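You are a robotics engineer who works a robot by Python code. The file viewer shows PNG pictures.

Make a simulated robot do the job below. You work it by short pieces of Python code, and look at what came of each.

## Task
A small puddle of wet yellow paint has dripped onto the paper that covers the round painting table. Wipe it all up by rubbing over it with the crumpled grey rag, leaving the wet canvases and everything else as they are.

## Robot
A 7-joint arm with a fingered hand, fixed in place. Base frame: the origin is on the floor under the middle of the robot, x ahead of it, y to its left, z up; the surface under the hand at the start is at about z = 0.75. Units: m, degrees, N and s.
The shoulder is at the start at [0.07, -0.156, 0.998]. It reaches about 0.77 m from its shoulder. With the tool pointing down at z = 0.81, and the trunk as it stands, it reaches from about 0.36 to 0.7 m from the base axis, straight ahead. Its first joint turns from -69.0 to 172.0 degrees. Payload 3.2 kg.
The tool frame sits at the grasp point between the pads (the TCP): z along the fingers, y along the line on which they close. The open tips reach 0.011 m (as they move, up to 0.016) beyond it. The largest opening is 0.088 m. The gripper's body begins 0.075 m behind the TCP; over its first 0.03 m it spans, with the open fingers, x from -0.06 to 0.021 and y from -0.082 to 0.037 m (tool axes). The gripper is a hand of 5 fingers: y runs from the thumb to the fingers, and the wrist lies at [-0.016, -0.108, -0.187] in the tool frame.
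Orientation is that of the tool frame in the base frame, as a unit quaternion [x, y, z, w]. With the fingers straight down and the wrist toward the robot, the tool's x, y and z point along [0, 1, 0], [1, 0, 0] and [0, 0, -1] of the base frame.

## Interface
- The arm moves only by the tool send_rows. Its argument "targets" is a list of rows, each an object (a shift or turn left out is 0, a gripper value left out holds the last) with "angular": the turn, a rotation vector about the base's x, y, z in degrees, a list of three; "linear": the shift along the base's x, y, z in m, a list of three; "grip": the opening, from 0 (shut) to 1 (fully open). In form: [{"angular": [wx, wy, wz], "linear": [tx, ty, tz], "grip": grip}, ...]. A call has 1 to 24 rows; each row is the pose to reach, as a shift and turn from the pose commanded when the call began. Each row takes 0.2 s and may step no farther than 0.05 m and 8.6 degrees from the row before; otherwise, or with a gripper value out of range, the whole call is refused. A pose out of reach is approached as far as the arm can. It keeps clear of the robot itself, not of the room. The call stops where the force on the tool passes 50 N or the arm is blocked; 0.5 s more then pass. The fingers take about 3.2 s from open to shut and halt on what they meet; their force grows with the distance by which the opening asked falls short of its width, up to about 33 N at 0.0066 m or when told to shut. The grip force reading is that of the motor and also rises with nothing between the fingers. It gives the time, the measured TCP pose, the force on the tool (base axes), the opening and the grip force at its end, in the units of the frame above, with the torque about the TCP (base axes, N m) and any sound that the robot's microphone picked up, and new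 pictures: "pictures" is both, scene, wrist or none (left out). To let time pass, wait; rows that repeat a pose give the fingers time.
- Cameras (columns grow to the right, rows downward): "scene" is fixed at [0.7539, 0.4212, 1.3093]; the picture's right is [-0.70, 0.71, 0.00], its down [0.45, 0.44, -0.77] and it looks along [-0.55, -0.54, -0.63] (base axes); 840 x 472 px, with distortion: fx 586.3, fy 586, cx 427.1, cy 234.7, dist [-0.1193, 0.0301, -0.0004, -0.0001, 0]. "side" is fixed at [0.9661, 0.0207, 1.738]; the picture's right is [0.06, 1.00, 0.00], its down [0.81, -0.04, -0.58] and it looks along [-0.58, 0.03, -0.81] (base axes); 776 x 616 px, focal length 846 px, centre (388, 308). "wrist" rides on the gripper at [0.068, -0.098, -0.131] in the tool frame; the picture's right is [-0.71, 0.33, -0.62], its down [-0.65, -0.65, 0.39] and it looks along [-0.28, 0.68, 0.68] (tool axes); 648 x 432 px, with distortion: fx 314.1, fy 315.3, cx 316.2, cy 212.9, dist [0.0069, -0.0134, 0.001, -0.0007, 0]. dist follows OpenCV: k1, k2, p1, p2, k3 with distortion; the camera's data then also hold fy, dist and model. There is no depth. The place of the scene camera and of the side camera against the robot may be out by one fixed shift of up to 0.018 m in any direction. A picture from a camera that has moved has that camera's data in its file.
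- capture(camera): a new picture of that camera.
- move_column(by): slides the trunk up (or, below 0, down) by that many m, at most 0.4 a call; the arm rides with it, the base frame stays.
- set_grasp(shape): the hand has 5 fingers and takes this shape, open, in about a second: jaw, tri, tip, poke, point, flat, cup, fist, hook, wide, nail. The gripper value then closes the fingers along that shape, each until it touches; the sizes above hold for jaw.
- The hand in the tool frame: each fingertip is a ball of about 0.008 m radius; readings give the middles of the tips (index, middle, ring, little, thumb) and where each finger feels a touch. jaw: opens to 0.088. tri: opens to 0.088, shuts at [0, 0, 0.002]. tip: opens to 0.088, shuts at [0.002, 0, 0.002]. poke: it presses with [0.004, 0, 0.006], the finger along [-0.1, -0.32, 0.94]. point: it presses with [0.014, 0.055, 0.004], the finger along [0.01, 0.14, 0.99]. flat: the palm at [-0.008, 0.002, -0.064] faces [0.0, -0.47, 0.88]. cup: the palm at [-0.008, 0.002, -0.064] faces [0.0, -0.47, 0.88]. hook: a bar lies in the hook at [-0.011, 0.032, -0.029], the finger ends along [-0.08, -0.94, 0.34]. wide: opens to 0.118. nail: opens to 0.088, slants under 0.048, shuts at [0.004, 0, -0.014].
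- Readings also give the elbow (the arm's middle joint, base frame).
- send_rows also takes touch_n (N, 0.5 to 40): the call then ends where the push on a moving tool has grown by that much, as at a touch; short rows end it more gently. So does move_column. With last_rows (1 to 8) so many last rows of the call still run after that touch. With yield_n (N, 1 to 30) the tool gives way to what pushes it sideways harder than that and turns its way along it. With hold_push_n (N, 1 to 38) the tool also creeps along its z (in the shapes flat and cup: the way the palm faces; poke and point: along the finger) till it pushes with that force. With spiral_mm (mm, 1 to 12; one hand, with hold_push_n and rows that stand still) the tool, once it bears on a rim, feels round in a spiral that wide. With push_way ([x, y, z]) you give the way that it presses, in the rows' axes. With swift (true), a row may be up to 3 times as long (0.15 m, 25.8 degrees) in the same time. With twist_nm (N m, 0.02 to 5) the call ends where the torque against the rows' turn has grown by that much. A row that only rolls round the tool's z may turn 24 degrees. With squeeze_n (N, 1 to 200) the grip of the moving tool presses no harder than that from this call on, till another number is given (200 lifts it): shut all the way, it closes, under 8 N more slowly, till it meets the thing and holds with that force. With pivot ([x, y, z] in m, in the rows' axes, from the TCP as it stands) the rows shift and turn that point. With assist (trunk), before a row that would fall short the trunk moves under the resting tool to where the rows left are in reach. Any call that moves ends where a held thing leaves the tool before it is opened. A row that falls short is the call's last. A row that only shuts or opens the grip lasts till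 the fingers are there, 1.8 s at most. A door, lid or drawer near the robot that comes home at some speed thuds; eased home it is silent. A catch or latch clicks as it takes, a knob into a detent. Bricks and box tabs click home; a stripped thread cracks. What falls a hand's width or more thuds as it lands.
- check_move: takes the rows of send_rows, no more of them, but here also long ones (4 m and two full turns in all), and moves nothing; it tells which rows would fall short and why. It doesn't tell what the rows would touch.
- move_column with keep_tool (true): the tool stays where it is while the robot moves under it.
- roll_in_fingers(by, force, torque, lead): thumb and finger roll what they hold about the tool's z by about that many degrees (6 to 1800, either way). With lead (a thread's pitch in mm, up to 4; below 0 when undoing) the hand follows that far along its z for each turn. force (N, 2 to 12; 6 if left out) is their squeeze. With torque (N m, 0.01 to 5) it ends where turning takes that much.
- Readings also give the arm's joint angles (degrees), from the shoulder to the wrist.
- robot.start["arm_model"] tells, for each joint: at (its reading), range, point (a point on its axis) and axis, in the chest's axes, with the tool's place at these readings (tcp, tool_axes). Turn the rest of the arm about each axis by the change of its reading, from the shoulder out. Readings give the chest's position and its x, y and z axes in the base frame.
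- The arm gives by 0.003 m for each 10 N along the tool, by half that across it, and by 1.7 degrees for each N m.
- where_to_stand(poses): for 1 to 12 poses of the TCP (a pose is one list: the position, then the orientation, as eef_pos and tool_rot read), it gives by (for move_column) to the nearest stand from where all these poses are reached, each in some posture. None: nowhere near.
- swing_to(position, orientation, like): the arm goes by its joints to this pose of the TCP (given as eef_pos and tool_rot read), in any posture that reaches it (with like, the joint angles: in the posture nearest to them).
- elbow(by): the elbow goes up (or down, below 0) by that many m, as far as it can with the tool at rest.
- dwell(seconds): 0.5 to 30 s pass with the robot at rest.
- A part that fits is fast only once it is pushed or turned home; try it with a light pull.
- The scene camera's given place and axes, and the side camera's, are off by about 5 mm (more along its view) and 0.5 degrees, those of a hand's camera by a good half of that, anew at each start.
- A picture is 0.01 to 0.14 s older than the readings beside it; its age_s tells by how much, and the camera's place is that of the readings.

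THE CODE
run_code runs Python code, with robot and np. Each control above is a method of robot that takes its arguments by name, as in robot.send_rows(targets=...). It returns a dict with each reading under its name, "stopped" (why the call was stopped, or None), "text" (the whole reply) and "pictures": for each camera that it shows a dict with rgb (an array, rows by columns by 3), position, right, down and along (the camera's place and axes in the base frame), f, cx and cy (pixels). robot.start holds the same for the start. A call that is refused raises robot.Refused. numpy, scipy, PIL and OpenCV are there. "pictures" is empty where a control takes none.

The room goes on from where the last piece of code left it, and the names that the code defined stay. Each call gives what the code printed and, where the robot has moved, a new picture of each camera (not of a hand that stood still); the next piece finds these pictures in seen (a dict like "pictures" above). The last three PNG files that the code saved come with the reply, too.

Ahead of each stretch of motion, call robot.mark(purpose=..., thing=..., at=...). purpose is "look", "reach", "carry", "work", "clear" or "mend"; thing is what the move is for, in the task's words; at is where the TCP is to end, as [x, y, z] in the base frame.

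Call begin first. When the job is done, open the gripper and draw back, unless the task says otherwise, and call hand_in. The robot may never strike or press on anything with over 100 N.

Request:
begin()

```text
The code runs in /workdir/runs/start0.
t: 0.0
eef_pos: [0.4528, 0.0038, 1.0456]
tool_rot: [0.707, 0.707, 0.001, -0.001]
ft_force: [-0.7, 0.0, -1.1]
ft_torque: [0.0, 0.0, 0.02]
grip_width: 0.0881
grasp_force: 0.0
shape: jaw
fingertips: [[0.0088, 0.0493, -0.0016], [-0.0099, 0.0521, 0.0026], [-0.0284, 0.0505, -0.0015], [-0.0456, 0.0467, -0.02], [0.0001, -0.0535, 0.0022]]
joint angles: [145.9, 34.0, 73.1, 102.8, 104.1, 80.9, -114.6]
elbow: [0.202, -0.2709, 1.1778]
trunk travel left (down, up): [-0.624, 0.216]
chest position: [-0.0001, -0.0013, 0.9978]
chest axes: [[1.0, -0.0002, -0.0005], [0.0002, 1.0, 0.0008], [0.0005, -0.0008, 1.0]]
at 0 s; pictures: scene, wrist, side
```

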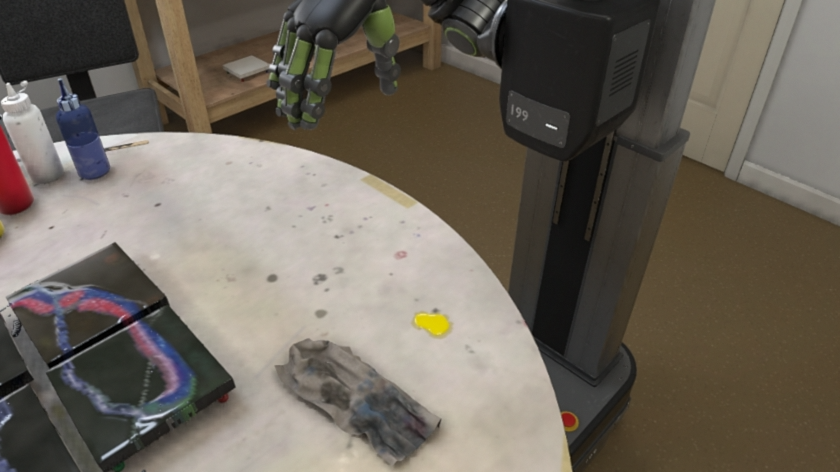

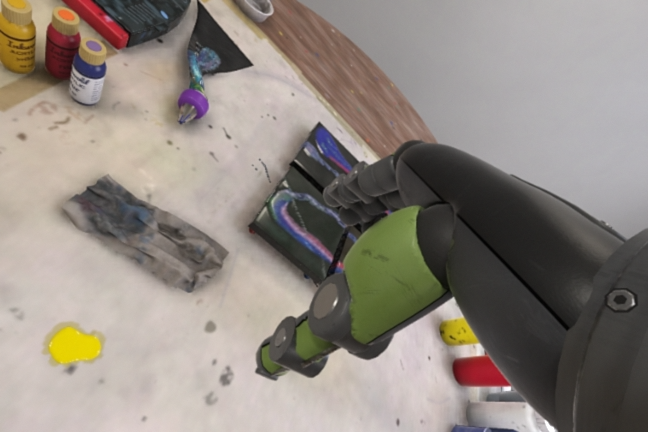

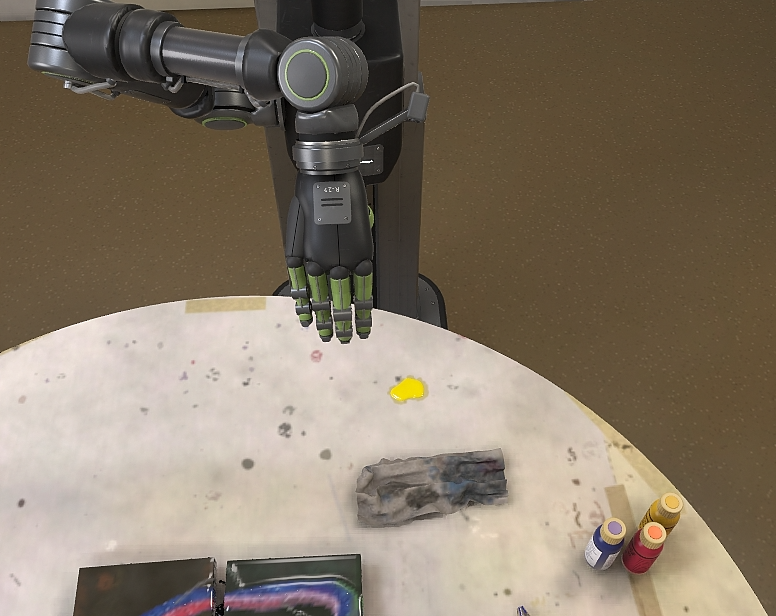

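```python
import cv2, json
from PIL import Image
S=robot.start
print(S.keys())
for k,p in S['pictures'].items():
    print(k,{a:b for a,b in p.items() if a!='rgb'})
print(S['arm_model'])
def crop(p,box,s,name):
    im=Image.fromarray(p['rgb']).crop(box); im=im.resize((im.width*s,im.height*s),Image.BICUBIC); im.save(name)
P=S['pictures']
crop(P['scene'],(250,280,480,472),5,'a.png')
crop(P['side'],(330,350,540,550),5,'b.png')
crop(P['wrist'],(20,150,260,390),4,'c.png')
```

```text
dict_keys(['stopped', 'text', 't', 'eef_pos', 'tool_rot', 'ft_force', 'ft_torque', 'grip_width', 'grasp_force', 'shape', 'fingertips', 'joint angles', 'elbow', 'trunk travel left (down, up)', 'chest position', 'chest axes', 'pictures', 'arm_model'])
scene {'position': array([0.7539, 0.4212, 1.3093]), 'right': array([-0.7012,  0.713 ,  0.    ]), 'down': array([ 0.4508,  0.4433, -0.7747]), 'along': array([-0.5524, -0.5432, -0.6323]), 'f': 586.3, 'cx': 427.1, 'cy': 234.7, 'fy': 586.0, 'dist': array([-1.193e-01,  3.010e-02, -4.000e-04, -1.000e-04,  0.000e+00]), 'model': 'radial', 'age_s': 0.1}
wrist {'position': array([0.3571, 0.0718, 1.1787]), 'right': array([ 0.3317, -0.7089,  0.6224]), 'down': array([-0.6534, -0.6485, -0.3904]), 'along': array([ 0.6804, -0.2772, -0.6784]), 'f': 314.1, 'cx': 316.2, 'cy': 212.9, 'fy': 315.3, 'dist': array([ 0.0069, -0.0134,  0.001 , -0.0007,  0.    ]), 'model': 'radial', 'age_s': 0.026}
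side {'position': array([0.9661, 0.0207, 1.738 ]), 'right': array([0.0552, 0.9985, 0.    ]), 'down': array([ 0.8103, -0.0448, -0.5842]), 'along': array([-0.5833,  0.0323, -0.8116]), 'f': 846.2, 'cx': 388.0, 'cy': 308.0, 'age_s': 0.05}
{'at': [145.9, 34.01, 73.12, 102.78, 104.05, 80.89, -114.64], 'range': [[-66.0, 170.0], [-23.0, 147.0], [-147.0, 147.0], [2.0, 144.0], [-164.0, 164.0], [-115.0, 115.0], [-172.0, 172.0]], 'point': [[0.0695, -0.0892, 0.0004], [0.0695, -0.1549, 0.0004], [0.1041, -0.1965, 0.0516], [0.2001, -0.2714, 0.179], [0.2572, -0.1949, 0.2113], [0.3445, -0.0103, 0.2362], [0.3776, -0.0103, 0.1923]], 'axis': [[0.0, -1.0, 0.0008], [0.8283, -0.0005, -0.5603], [0.4644, -0.5587, 0.6871], [-0.7017, 0.2412, 0.6704], [0.4242, 0.8975, 0.121], [-0.7257, 0.4168, -0.5474], [0.602, -0.0005, -0.7985]], 'slides': [False, False, False, False, False, False, False], 'tcp': [0.4523, 0.0058, 0.0495], 'tool_axes': [[0.0002, 1.0, -0.0005], [1.0, -0.0002, 0.0002], [0.0002, -0.0005, -1.0]]}
at 0 s; pictures: a.png, b.png, c.png
```

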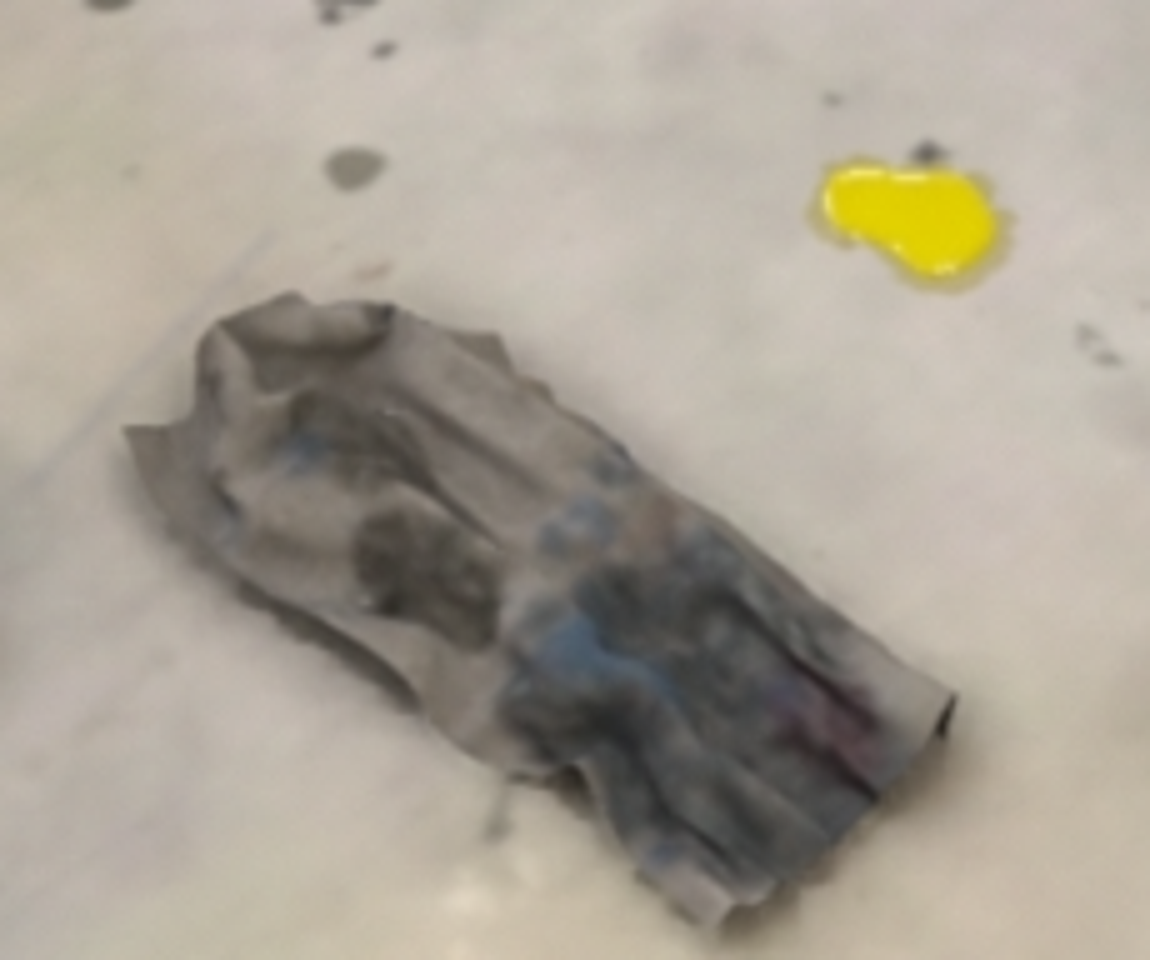

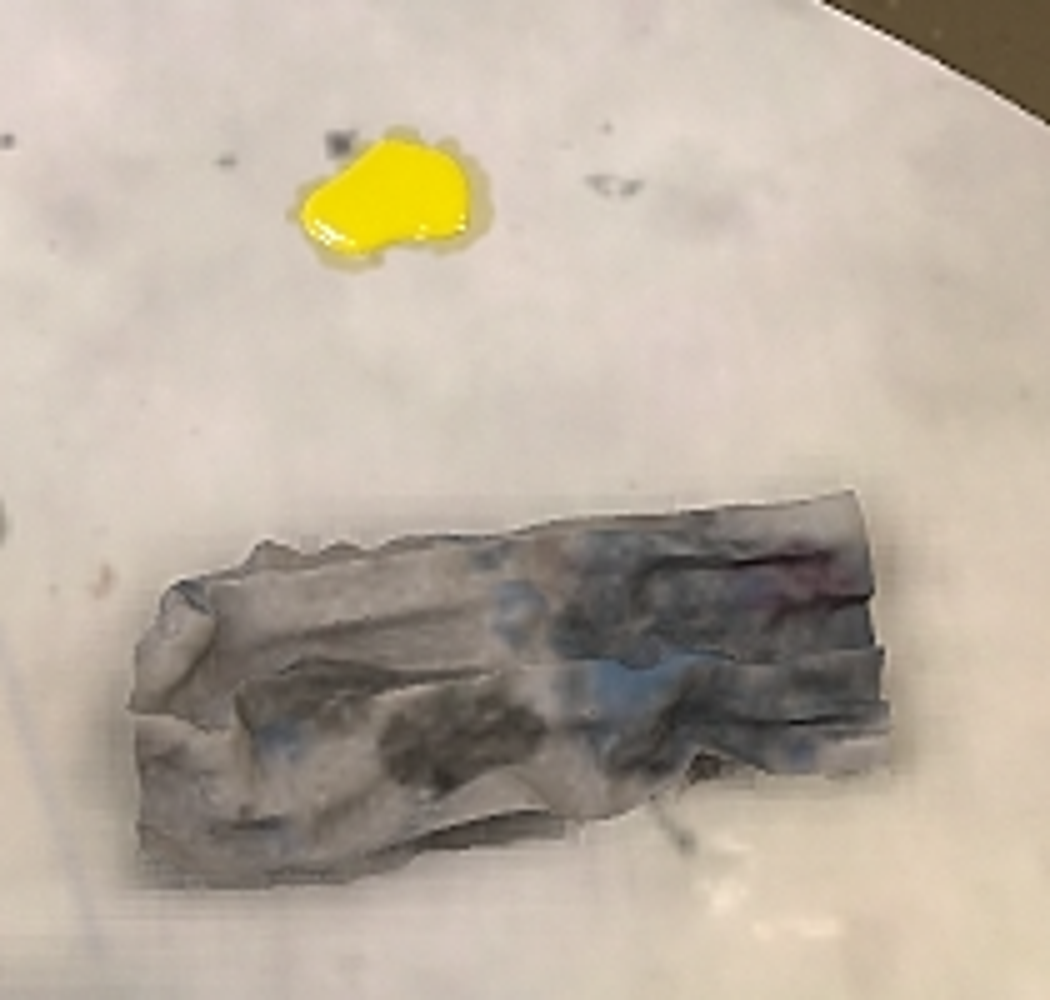

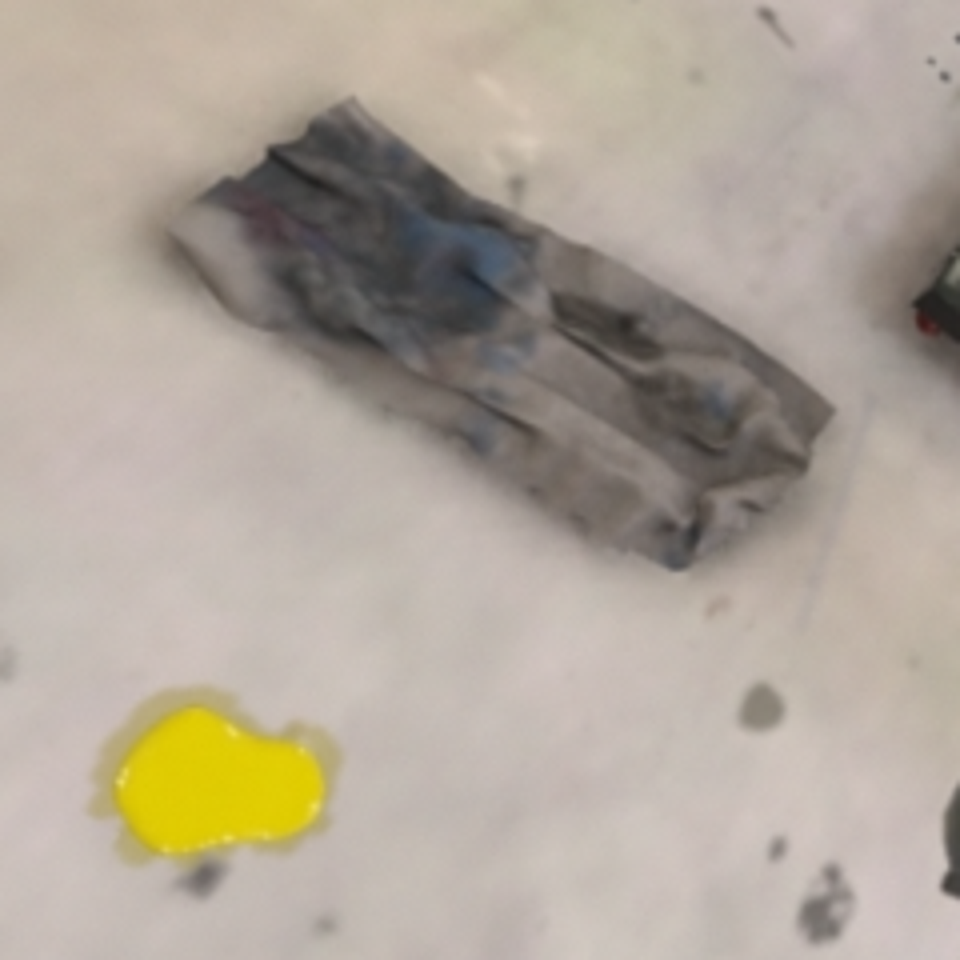

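```python
from scipy.spatial.transform import Rotation as R
def KD(p):
    K=np.array([[p['f'],0,p['cx']],[0,p.get('fy',p['f']),p['cy']],[0,0,1.]]); D=np.array(p.get('dist',np.zeros(5)),float); return K,D
def ray(p,uv):
    K,D=KD(p)
    n=cv2.undistortPoints(np.array([[uv]],float),K,D)[0,0]
    d=n[0]*np.array(p['right'])+n[1]*np.array(p['down'])+np.array(p['along'])
    return np.array(p['position'],float),d/np.linalg.norm(d)
def onz(p,uv,z):
    o,d=ray(p,uv); return o+d*(z-o[2])/d[2]
def proj(p,X):
    K,D=KD(p); X=np.atleast_2d(X)-p['position']
    C=np.stack([X@p['right'],X@p['down'],X@p['along']],1)
    return cv2.projectPoints(C,np.zeros(3),np.zeros(3),K,D)[0][:,0]
def tri(rs):
    A=np.zeros((3,3));b=np.zeros(3)
    for o,d in rs:
        M=np.eye(3)-np.outer(d,d);A+=M;b+=M@o
    X=np.linalg.solve(A,b)
    return X,[round(float(np.linalg.norm(np.cross(X-o,d))),4) for o,d in rs]
np.set_printoptions(precision=4,suppress=True)
A=lambda u,v:(250+u/5-.5,280+v/5-.5)
B=lambda u,v:(330+u/5-.5,350+v/5-.5)
C=lambda u,v:(20+u/4-.5,150+v/4-.5)
pts={'darkdot':(A(928,153),B(341,144),C(204,878)),
'greydot':(A(354,168),(324.5,454.5),C(761,707)),
'reddot':(A(374,270),B(104,578),C(717,605)),
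'smalldot':(A(832,98),B(226,160),C(325,924)),
'mark':(A(497,825),B(685,842),C(517,185)),
'ragc1':(A(955,695),B(853,491),C(170,232)),
'ragc2':(A(718,928),B(888,768),C(352,97)),
'ragc3':(A(124,428),B(138,884),C(836,410)),
'ragc4':(A(390,308),B(185,585),C(682,565)),
'blue':(A(570,650),B(625,690),C(480,250)),
'blue2':(A(303,452),B(280,742),C(717,405)),
'blue3':(A(580,525),B(518,610),C(505,352)),
'purple':(A(835,730),B(800,580),C(262,222)),
'fold':(A(878,797),B(872,597),C(228,178)),
}
for k,(a,b,c) in pts.items():
    rs=[ray(P['scene'],a),ray(P['side'],b),ray(P['wrist'],c)]
    print(k,*tri(rs),'|',onz(P['scene'],a,.75)[:2],onz(P['side'],b,.75)[:2],onz(P['wrist'],c,.75)[:2])
def ortho(p,z,x0=.25,x1=.75,y0=-.1,y1=.4,res=.001):
    xs=np.arange(x0,x1,res);ys=np.arange(y0,y1,res)
    X,Y=np.meshgrid(xs,ys,indexing='ij')
    uv=proj(p,np.stack([X.ravel(),Y.ravel(),np.full(X.size,z)],1)).reshape(*X.shape,2).astype(np.float32)
    return cv2.remap(p['rgb'],uv[...,0],uv[...,1],cv2.INTER_CUBIC)
Image.fromarray(np.hstack([ortho(P[k],.75) for k in ['scene','side','wrist']])).save('a.png')
```

```text
darkdot [0.3836 0.0642 0.7666] [0.0051, 0.0017, 0.0062] | [0.369  0.0574] [0.3741 0.0667] [0.3877 0.0582]
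greydot [ 0.489  -0.0334  0.7672] [0.0034, 0.0014, 0.0031] | [ 0.4781 -0.0452] [ 0.4821 -0.0338] [ 0.4963 -0.0407]
reddot [ 0.5064 -0.0022  0.7683] [0.0032, 0.0015, 0.0039] | [ 0.4962 -0.0136] [ 0.4986 -0.0013] [ 0.5149 -0.0094]
smalldot [0.3876 0.034  0.768 ] [0.0048, 0.0011, 0.0053] | [0.3725 0.0252] [0.3774 0.0353] [0.3917 0.0275]
mark [0.5815 0.1337 0.7641] [0.0032, 0.003, 0.0054] | [0.5748 0.1287] [0.5765 0.1383] [0.5912 0.1305]
ragc1 [0.4989 0.1838 0.7771] [0.0045, 0.0032, 0.0074] | [0.4829 0.1754] [0.4849 0.1917] [0.5117 0.1841]
ragc2 [0.5676 0.1847 0.7688] [0.0041, 0.0025, 0.0058] | [0.558  0.1794] [0.5603 0.1904] [0.5798 0.1844]
ragc3 [0.5838 0.0029 0.7745] [0.0055, 0.0055, 0.0029] | [ 0.5701 -0.0164] [0.5798 0.0046] [ 0.5986 -0.0043]
ragc4 [0.5111 0.0153 0.7718] [0.0003, 0.004, 0.0042] | [ 0.5011 -0.0009] [0.5017 0.0191] [0.5189 0.0079]
blue [0.5486 0.1225 0.7805] [0.0021, 0.0021, 0.0032] | [0.5349 0.1064] [0.5362 0.1276] [0.5643 0.1231]
blue2 [0.556  0.038  0.7781] [0.0025, 0.0026, 0.0041] | [0.5436 0.0197] [0.5452 0.0409] [0.5713 0.0314]
blue3 [0.5264 0.098  0.7805] [0.0035, 0.0024, 0.0051] | [0.5108 0.0822] [0.5132 0.1028] [0.5416 0.0949]
purple [0.519  0.1701 0.7712] [0.0032, 0.0016, 0.0046] | [0.5077 0.1629] [0.5089 0.175 ] [0.5297 0.171 ]
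fold [0.5238 0.1867 0.7696] [0.0038, 0.0024, 0.0059] | [0.5129 0.1812] [0.5146 0.1926] [0.5344 0.1866]
at 0 s; pictures: a.png
```

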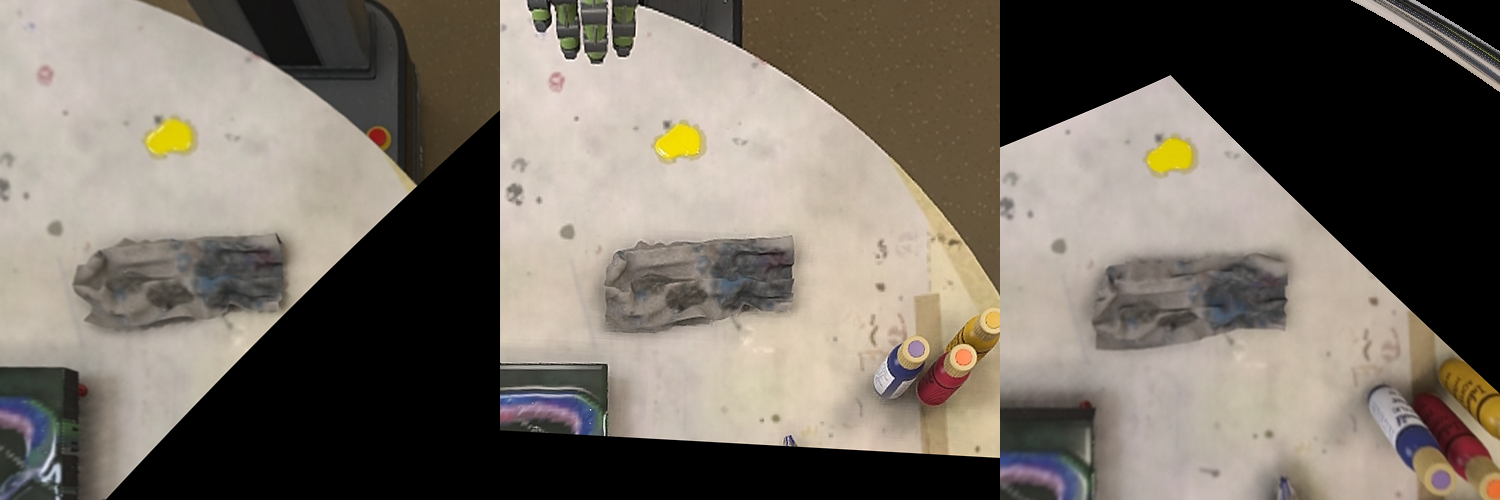

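```python
def tipsW(r):
    return np.array(r['eef_pos'])+R.from_quat(r['tool_rot']).apply(np.array(r['fingertips']))
T=tipsW(S);print(T)
def cropm(p,box,s,name,X=None):
    im=Image.fromarray(p['rgb']).crop(box); im=np.array(im.resize((im.width*s,im.height*s),Image.BICUBIC))
    if X is not None:
        for u,v in proj(p,X):
            cv2.circle(im,(int((u+.5-box[0])*s),int((v+.5-box[1])*s)),4,(255,0,0),-1)
    Image.fromarray(im).save(name)
cropm(P['scene'],(250,20,420,150),6,'a.png',T)
cropm(P['side'],(270,240,400,360),8,'b.png',T)
cropm(P['wrist'],(230,140,450,400),4,'c.png',T)
```

```text
[[ 0.5021  0.0126  1.0472]
 [ 0.5049 -0.0061  1.043 ]
 [ 0.5033 -0.0246  1.047 ]
 [ 0.4995 -0.0419  1.0655]
 [ 0.3993  0.0039  1.0434]]
at 0 s; pictures: a.png, b.png, c.png
```

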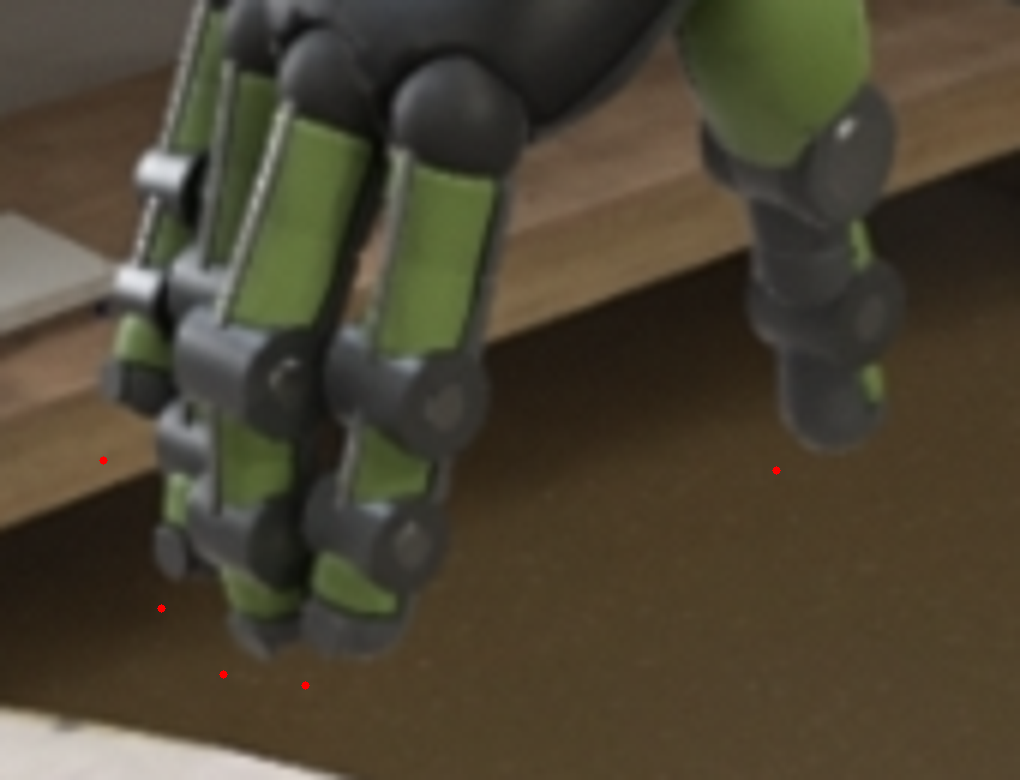

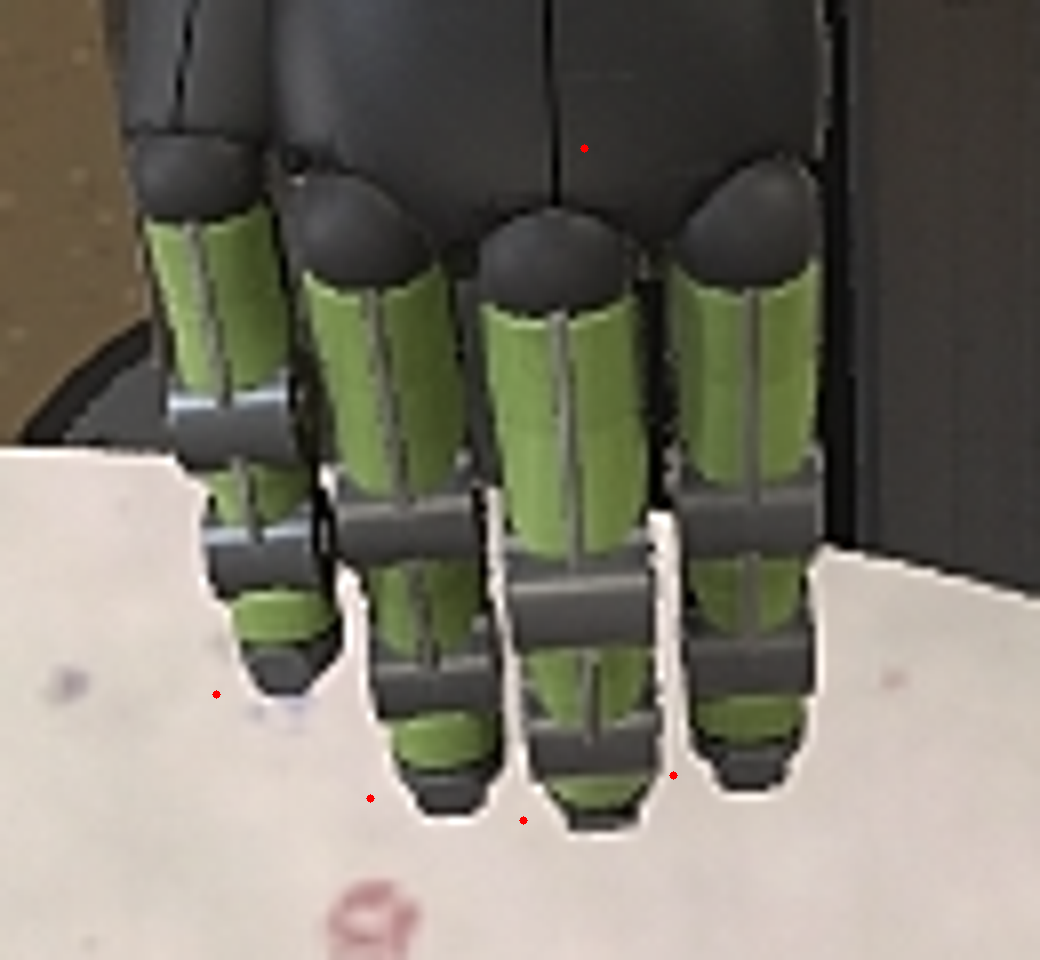

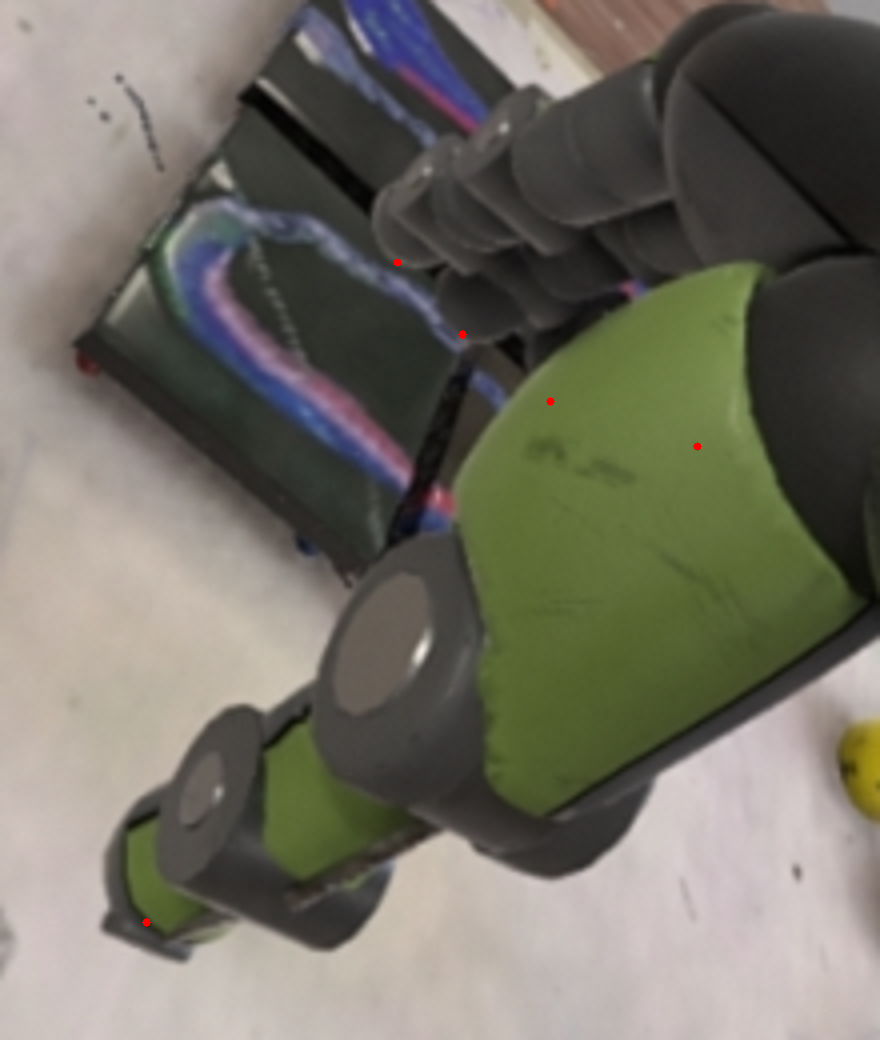

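```python
from scipy.optimize import least_squares
# table matches by patch correlation in ortho views
x0,x1,y0,y1=.27,.75,-.3,.38
O={k:cv2.cvtColor(ortho(P[k],.765,x0,x1,y0,y1),cv2.COLOR_RGB2GRAY).astype(np.float32) for k in P}
Image.fromarray(np.hstack([ortho(P[k],.765,x0,x1,y0,y1) for k in ['scene','side','wrist']])).save('a.png')
cams=['scene','side','wrist']
tab=[dict(zip(cams,pts[k])) for k in ['darkdot','greydot','reddot','smalldot','mark']]
tab+= [dict(scene=(272.3,278),side=(247.5,463.5),wrist=(226.5,374.5)),
       dict(scene=(319,278.5),side=(284.5,429.5),wrist=(226,377.5))][1:]
tab+= [dict(scene=(272.3,278),side=(247.5,463.5)),dict(scene=(400.5,254.5),side=(316,355.5)),dict(scene=(338.5,270),side=(287.5,410),wrist=(211,398.5))]
tipobs={'scene':{0:(250+355/6-.5,20+615/6-.5),1:(250+275/6-.5,20+610/6-.5),4:(250+832/6-.5,20+405/6-.5),3:(250+147/6-.5,20+375/6-.5)},
'side':{0:(270+750/8-.5,240+740/8-.5),1:(270+600/8-.5,240+785/8-.5),2:(270+450/8-.5,240+762/8-.5),3:(270+290/8-.5,240+645/8-.5)},
'wrist':{0:(230+415/4-.5,140+225/4-.5),1:(230+480/4-.5,140+300/4-.5),4:(230+170/4-.5,140+875/4-.5)}}
def adj(p,dp,dr):
    q=dict(p);Rm=R.from_rotvec(dr)
    q['position']=np.array(p['position'])+dp
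    for a in ['right','down','along']:q[a]=Rm.apply(p[a])
    return q
def mk(x):
    return {k:adj(P[k],x[4+6*i:7+6*i]+(x[1:4] if k!='wrist' else 0),x[7+6*i:10+6*i]) for i,k in enumerate(cams)}
def res(x):
    Q=mk(x);r=[(x[0]-.75)/.01,*(x[1:4]/.01)]
    for i,k in enumerate(cams):
        s=.55 if k=='wrist' else 1
        r+=list(x[4+6*i:7+6*i]/(.004*s))+list(x[7+6*i:10+6*i]/(np.radians(.35)*s))
    for j,t in enumerate(tab):
        X=[x[22+2*j],x[23+2*j],x[0]]
        for k,uv in t.items(): r+=list((proj(Q[k],X)[0]-uv)/.7)
    for k,t in tipobs.items():
        for j,uv in t.items(): r+=list((proj(Q[k],T[j])[0]-uv)/(5 if k=='wrist' else 2))
    return np.array(r)
xi=np.r_[.75,np.zeros(21),np.concatenate([onz(P['side'],t['side'],.75)[:2] for t in tab])]
sol=least_squares(res,xi,x_scale=.01);x=sol.x;print(x[:22],sol.cost)
Q=mk(x);CAL=x.copy()
for k,(a,b,c) in pts.items():
    print(k,*tri([ray(Q['scene'],a),ray(Q['side'],b),ray(Q['wrist'],c)]))
def grid(im,x0,y0,res):
    im=im.copy()
    for xx in np.arange(np.ceil(x0*20)/20,x0+im.shape[0]*res,.05):
        r=int(round((xx-x0)/res));cv2.line(im,(0,r),(im.shape[1],r),(0,120,255),1);cv2.putText(im,'%.2f'%xx,(2,r-2),0,.4,(255,0,0))
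    for yy in np.arange(np.ceil(y0*20)/20,y0+im.shape[1]*res,.05):
        c=int(round((yy-y0)/res));cv2.line(im,(c,0),(c,im.shape[0]),(0,120,255),1);cv2.putText(im,'%.2f'%yy,(c+2,12),0,.4,(255,0,0))
    return im
Image.fromarray(np.hstack([grid(ortho(Q[k],x[0],.27,.67,-.05,.25,.0005),.27,-.05,.0005) for k in cams])).save('b.png')
```

```text
[ 0.7545  0.0006 -0.0101 -0.0111  0.0017 -0.0006 -0.0045  0.      0.004
  0.0037 -0.0016 -0.001   0.0027  0.0018 -0.0016 -0.0013 -0.0032 -0.0013
 -0.0027 -0.0008  0.0028 -0.0008] 11.493042705901166
darkdot [0.3828 0.0571 0.754 ] [0.0001, 0.0003, 0.0003]
greydot [ 0.4893 -0.0412  0.7542] [0.0001, 0.0007, 0.0007]
reddot [ 0.5069 -0.0095  0.756 ] [0.0004, 0.0006, 0.0002]
smalldot [0.3867 0.0265 0.7547] [0.0002, 0.0002, 0.0002]
mark [0.5824 0.1277 0.7547] [0.0001, 0.0002, 0.0]
ragc1 [0.4995 0.1777 0.768 ] [0.0004, 0.0008, 0.0009]
ragc2 [0.5683 0.1787 0.7601] [0.0005, 0.0007, 0.0003]
ragc3 [ 0.585  -0.0039  0.7633] [0.0038, 0.0038, 0.0007]
ragc4 [0.5117 0.0082 0.7597] [0.003, 0.0022, 0.0019]
blue [0.5495 0.1164 0.7707] [0.0015, 0.0009, 0.0023]
blue2 [0.557  0.0314 0.767 ] [0.0003, 0.0001, 0.0002]
blue3 [0.5272 0.0917 0.7701] [0.0001, 0.0002, 0.0002]
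purple [0.5196 0.1641 0.762 ] [0.0009, 0.0012, 0.0017]
fold [0.5245 0.1807 0.7607] [0.0004, 0.0004, 0.0005]
at 0 s; pictures: b.png
```

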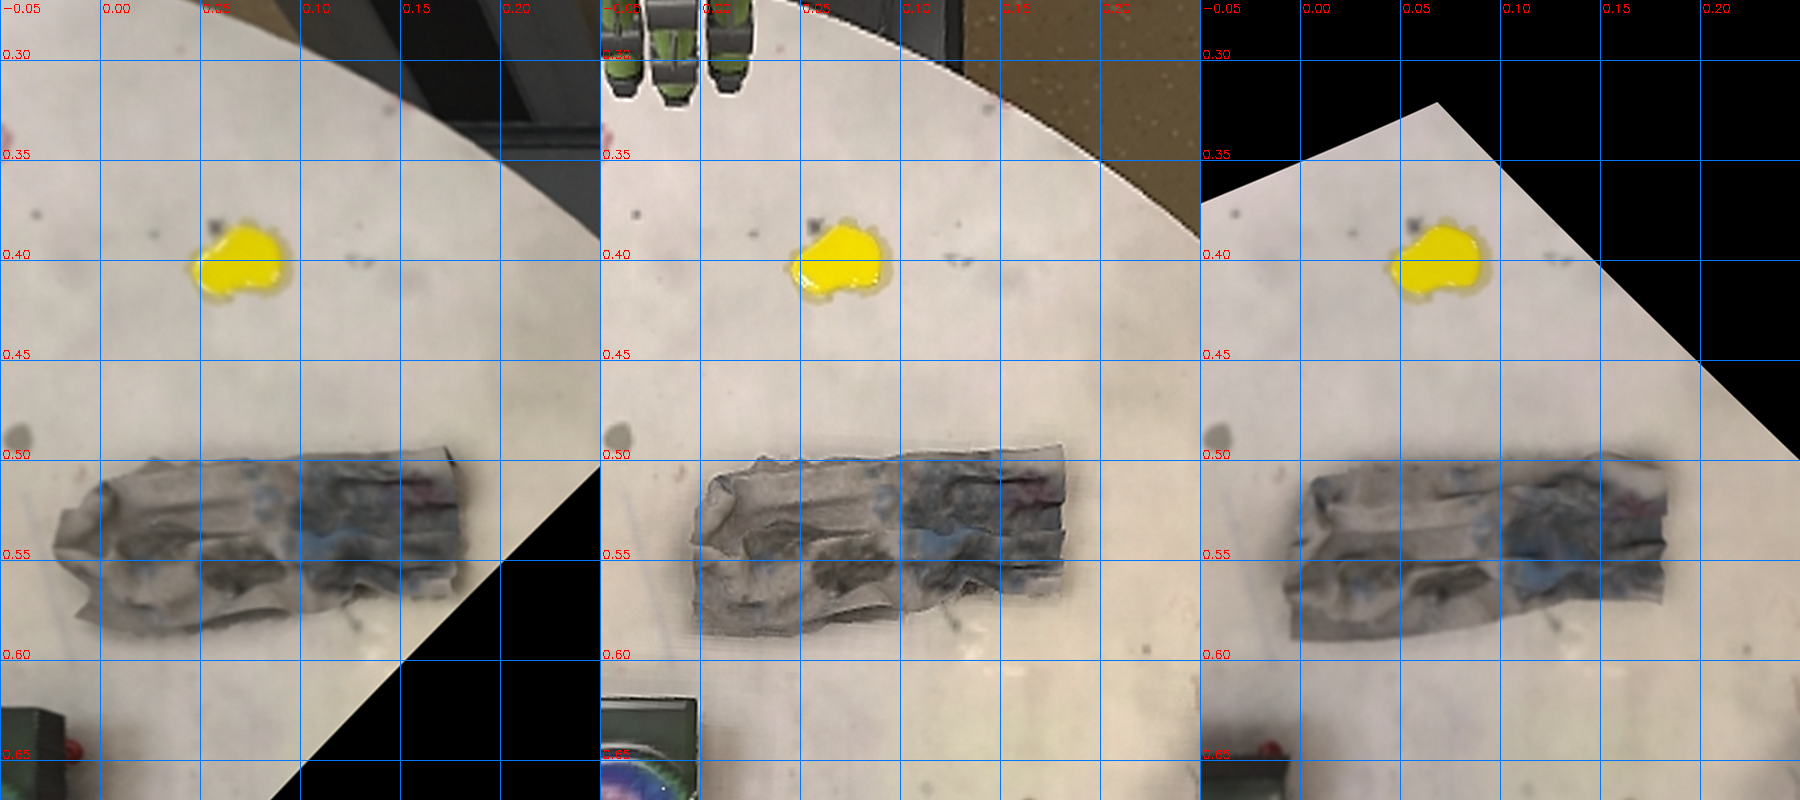

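```python
def fix(k,p):
    i=cams.index(k)
    if k=='wrist': return p
    return adj(p,CAL[4+6*i:7+6*i]+CAL[1:4],CAL[7+6*i:10+6*i])
cur=np.array(S['eef_pos'])
def row(d,yaw=0,g=None):
    r={'linear':[float(a) for a in d],'angular':[0,0,float(yaw)]}
    if g is not None:r['grip']=float(g)
    return r
way=[[.539,.092,.81],[.539,.092,.765],[.539,.092,.82],[.40,.07,.82],[.40,.07,.765],[.37,.12,.765],[.37,.02,.765],[.43,.02,.765]]
c=robot.check_move(targets=[row(np.array(w)-cur,5) for w in way]);print(c['text'])
```

```text
every row is in reach
fingertips at the last pose, as now bent (base frame): [[0.479, 0.034, 0.768], [0.483, 0.016, 0.764], [0.483, -0.002, 0.768], [0.481, -0.021, 0.787], [0.377, 0.017, 0.765]]
at 0 s; pictures: scene, wrist, side
```

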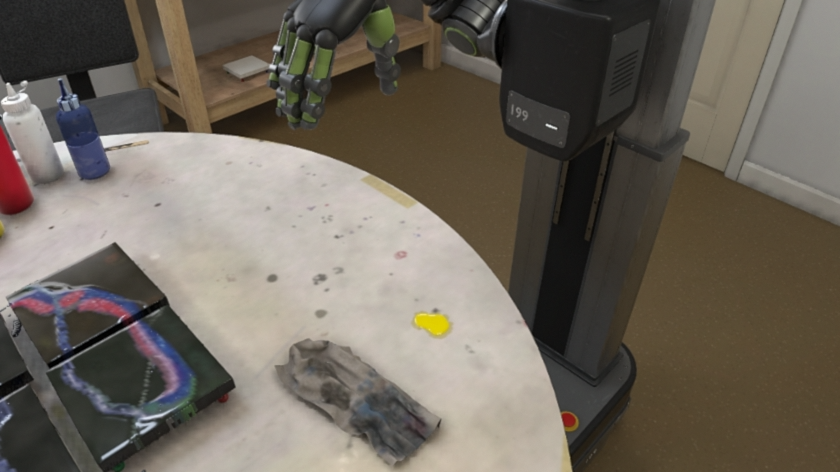

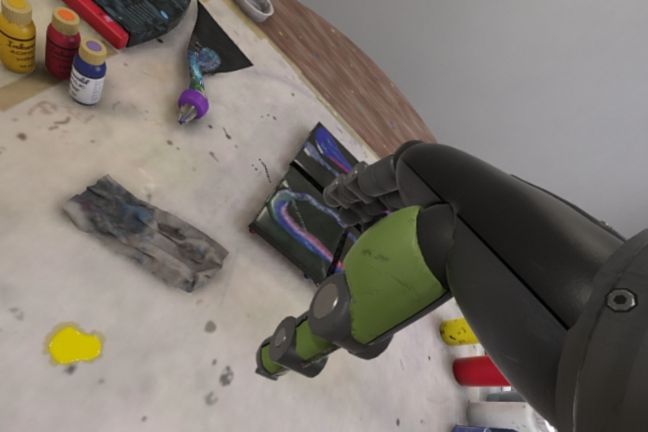

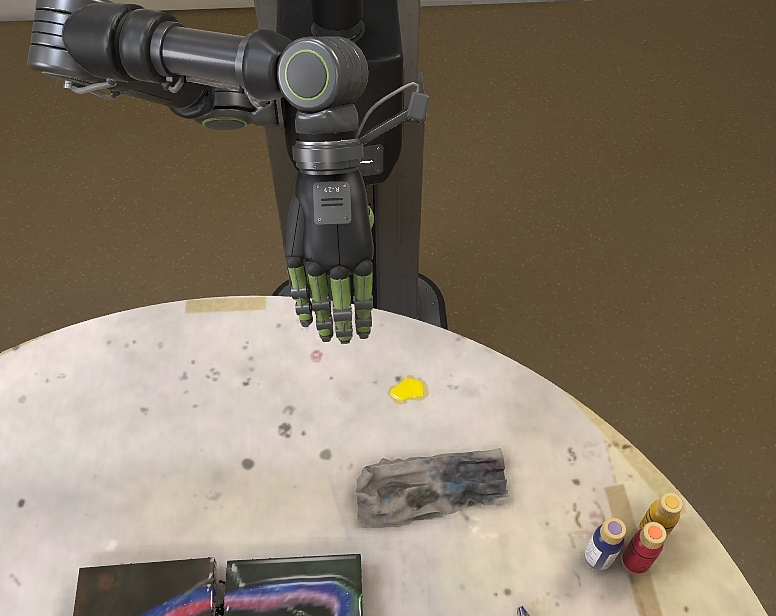

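```python
def ease(t): return t*t*(3-2*t)
tgt=np.array([.538,.095,.80]);d=tgt-cur
N=11;rows=[]
for i in range(1,N+1):
    t=i/N;e=ease(t);e2=ease(min(1,t*1.2))
    rows.append(row([d[0]*e2,d[1]*e2,d[2]*e],5*e2,1-.45*e))
robot.mark(purpose='reach',thing='crumpled grey rag',at=[.538,.095,.768])
r=robot.send_rows(targets=rows);print(r['text'])
```

```text
t: 3.1
eef_pos: [0.5406, 0.095, 0.8043]
tool_rot: [0.676, 0.737, 0.0, -0.001]
ft_force: [-0.5, 0.6, 0.3]
ft_torque: [-0.03, -0.01, 0.0]
grip_width: 0.0478
grasp_force: 0.0
shape: jaw
fingertips: [[0.0081, 0.0318, 0.0024], [-0.0094, 0.0321, 0.0037], [-0.0277, 0.0336, 0.0012], [-0.045, 0.0323, -0.0136], [-0.0001, -0.0331, 0.0032]]
joint angles: [118.3, 10.1, 57.3, 90.8, 79.6, 53.4, -97.6]
elbow: [0.2941, -0.1787, 1.1019]
joints allow a turn about the tool's z of: [70.0, -40.0]
trunk travel left (down, up): [-0.624, 0.216]
chest position: [0.0003, -0.0009, 0.9978]
chest axes: [[1.0, 0.0, -0.0009], [0.0, 1.0, 0.0004], [0.0009, -0.0004, 1.0]]
at 3 s; pictures: scene, wrist, side
```

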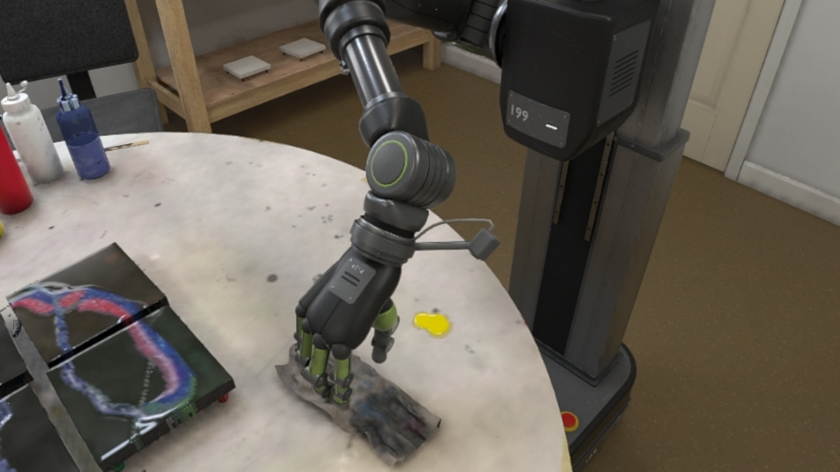

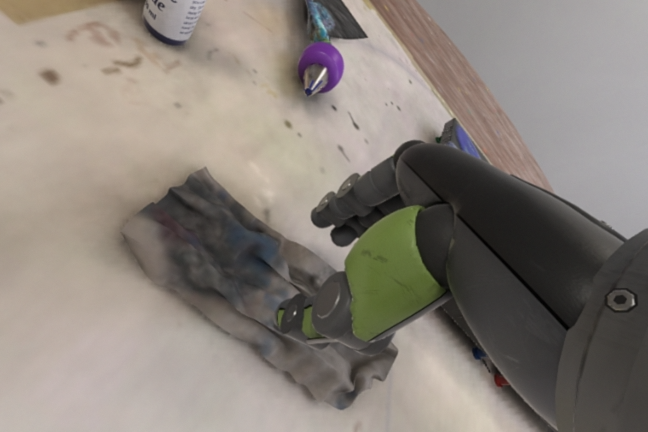

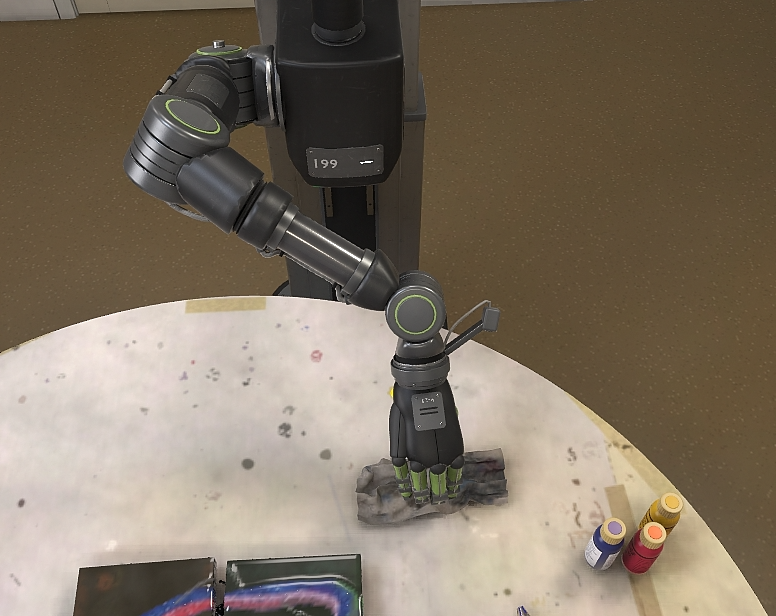

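```python
W=seen['wrist'];T=tipsW(r);print(T)
T2=T.copy();T2[:,2]=.758
cropm(W,(100,140,420,432),4,'a.png',np.vstack([T,T2]))
for k,uv in {'ragc1':(121.5,229),'ragc2':(205,167),'blue':(240,240)}.items():
    a,b,c=pts[k]
    print(k,*tri([ray(Q['scene'],a),ray(Q['side'],b),ray(Q['wrist'],c),ray(W,uv)]),*tri([ray(P['wrist'],c),ray(W,uv)]))
Image.fromarray(grid(ortho(W,.756,.45,.67,-.05,.25,.0004),.45,-.05,.0004)).save('b.png')
cropm(fix('scene',seen['scene']),(250,280,480,472),5,'c.png',T)
```

```text
[[0.5716 0.1058 0.8019]
 [0.5734 0.0884 0.8005]
 [0.5765 0.0703 0.803 ]
 [0.5767 0.0529 0.8178]
 [0.5076 0.0921 0.8011]]
ragc1 [0.5005 0.1785 0.77  ] [0.0005, 0.0009, 0.0024, 0.0028] [0.5113 0.1841 0.7492] [0.0007, 0.0007]
ragc2 [0.5689 0.1793 0.7618] [0.0006, 0.0014, 0.0012, 0.002] [0.5776 0.1828 0.7533] [0.0008, 0.0008]
blue [0.5486 0.1206 0.7674] [0.0067, 0.0047, 0.0022, 0.0129] [0.5806 0.1268 0.7138] [0.0013, 0.0013]
at 3 s; pictures: a.png, b.png, c.png
```

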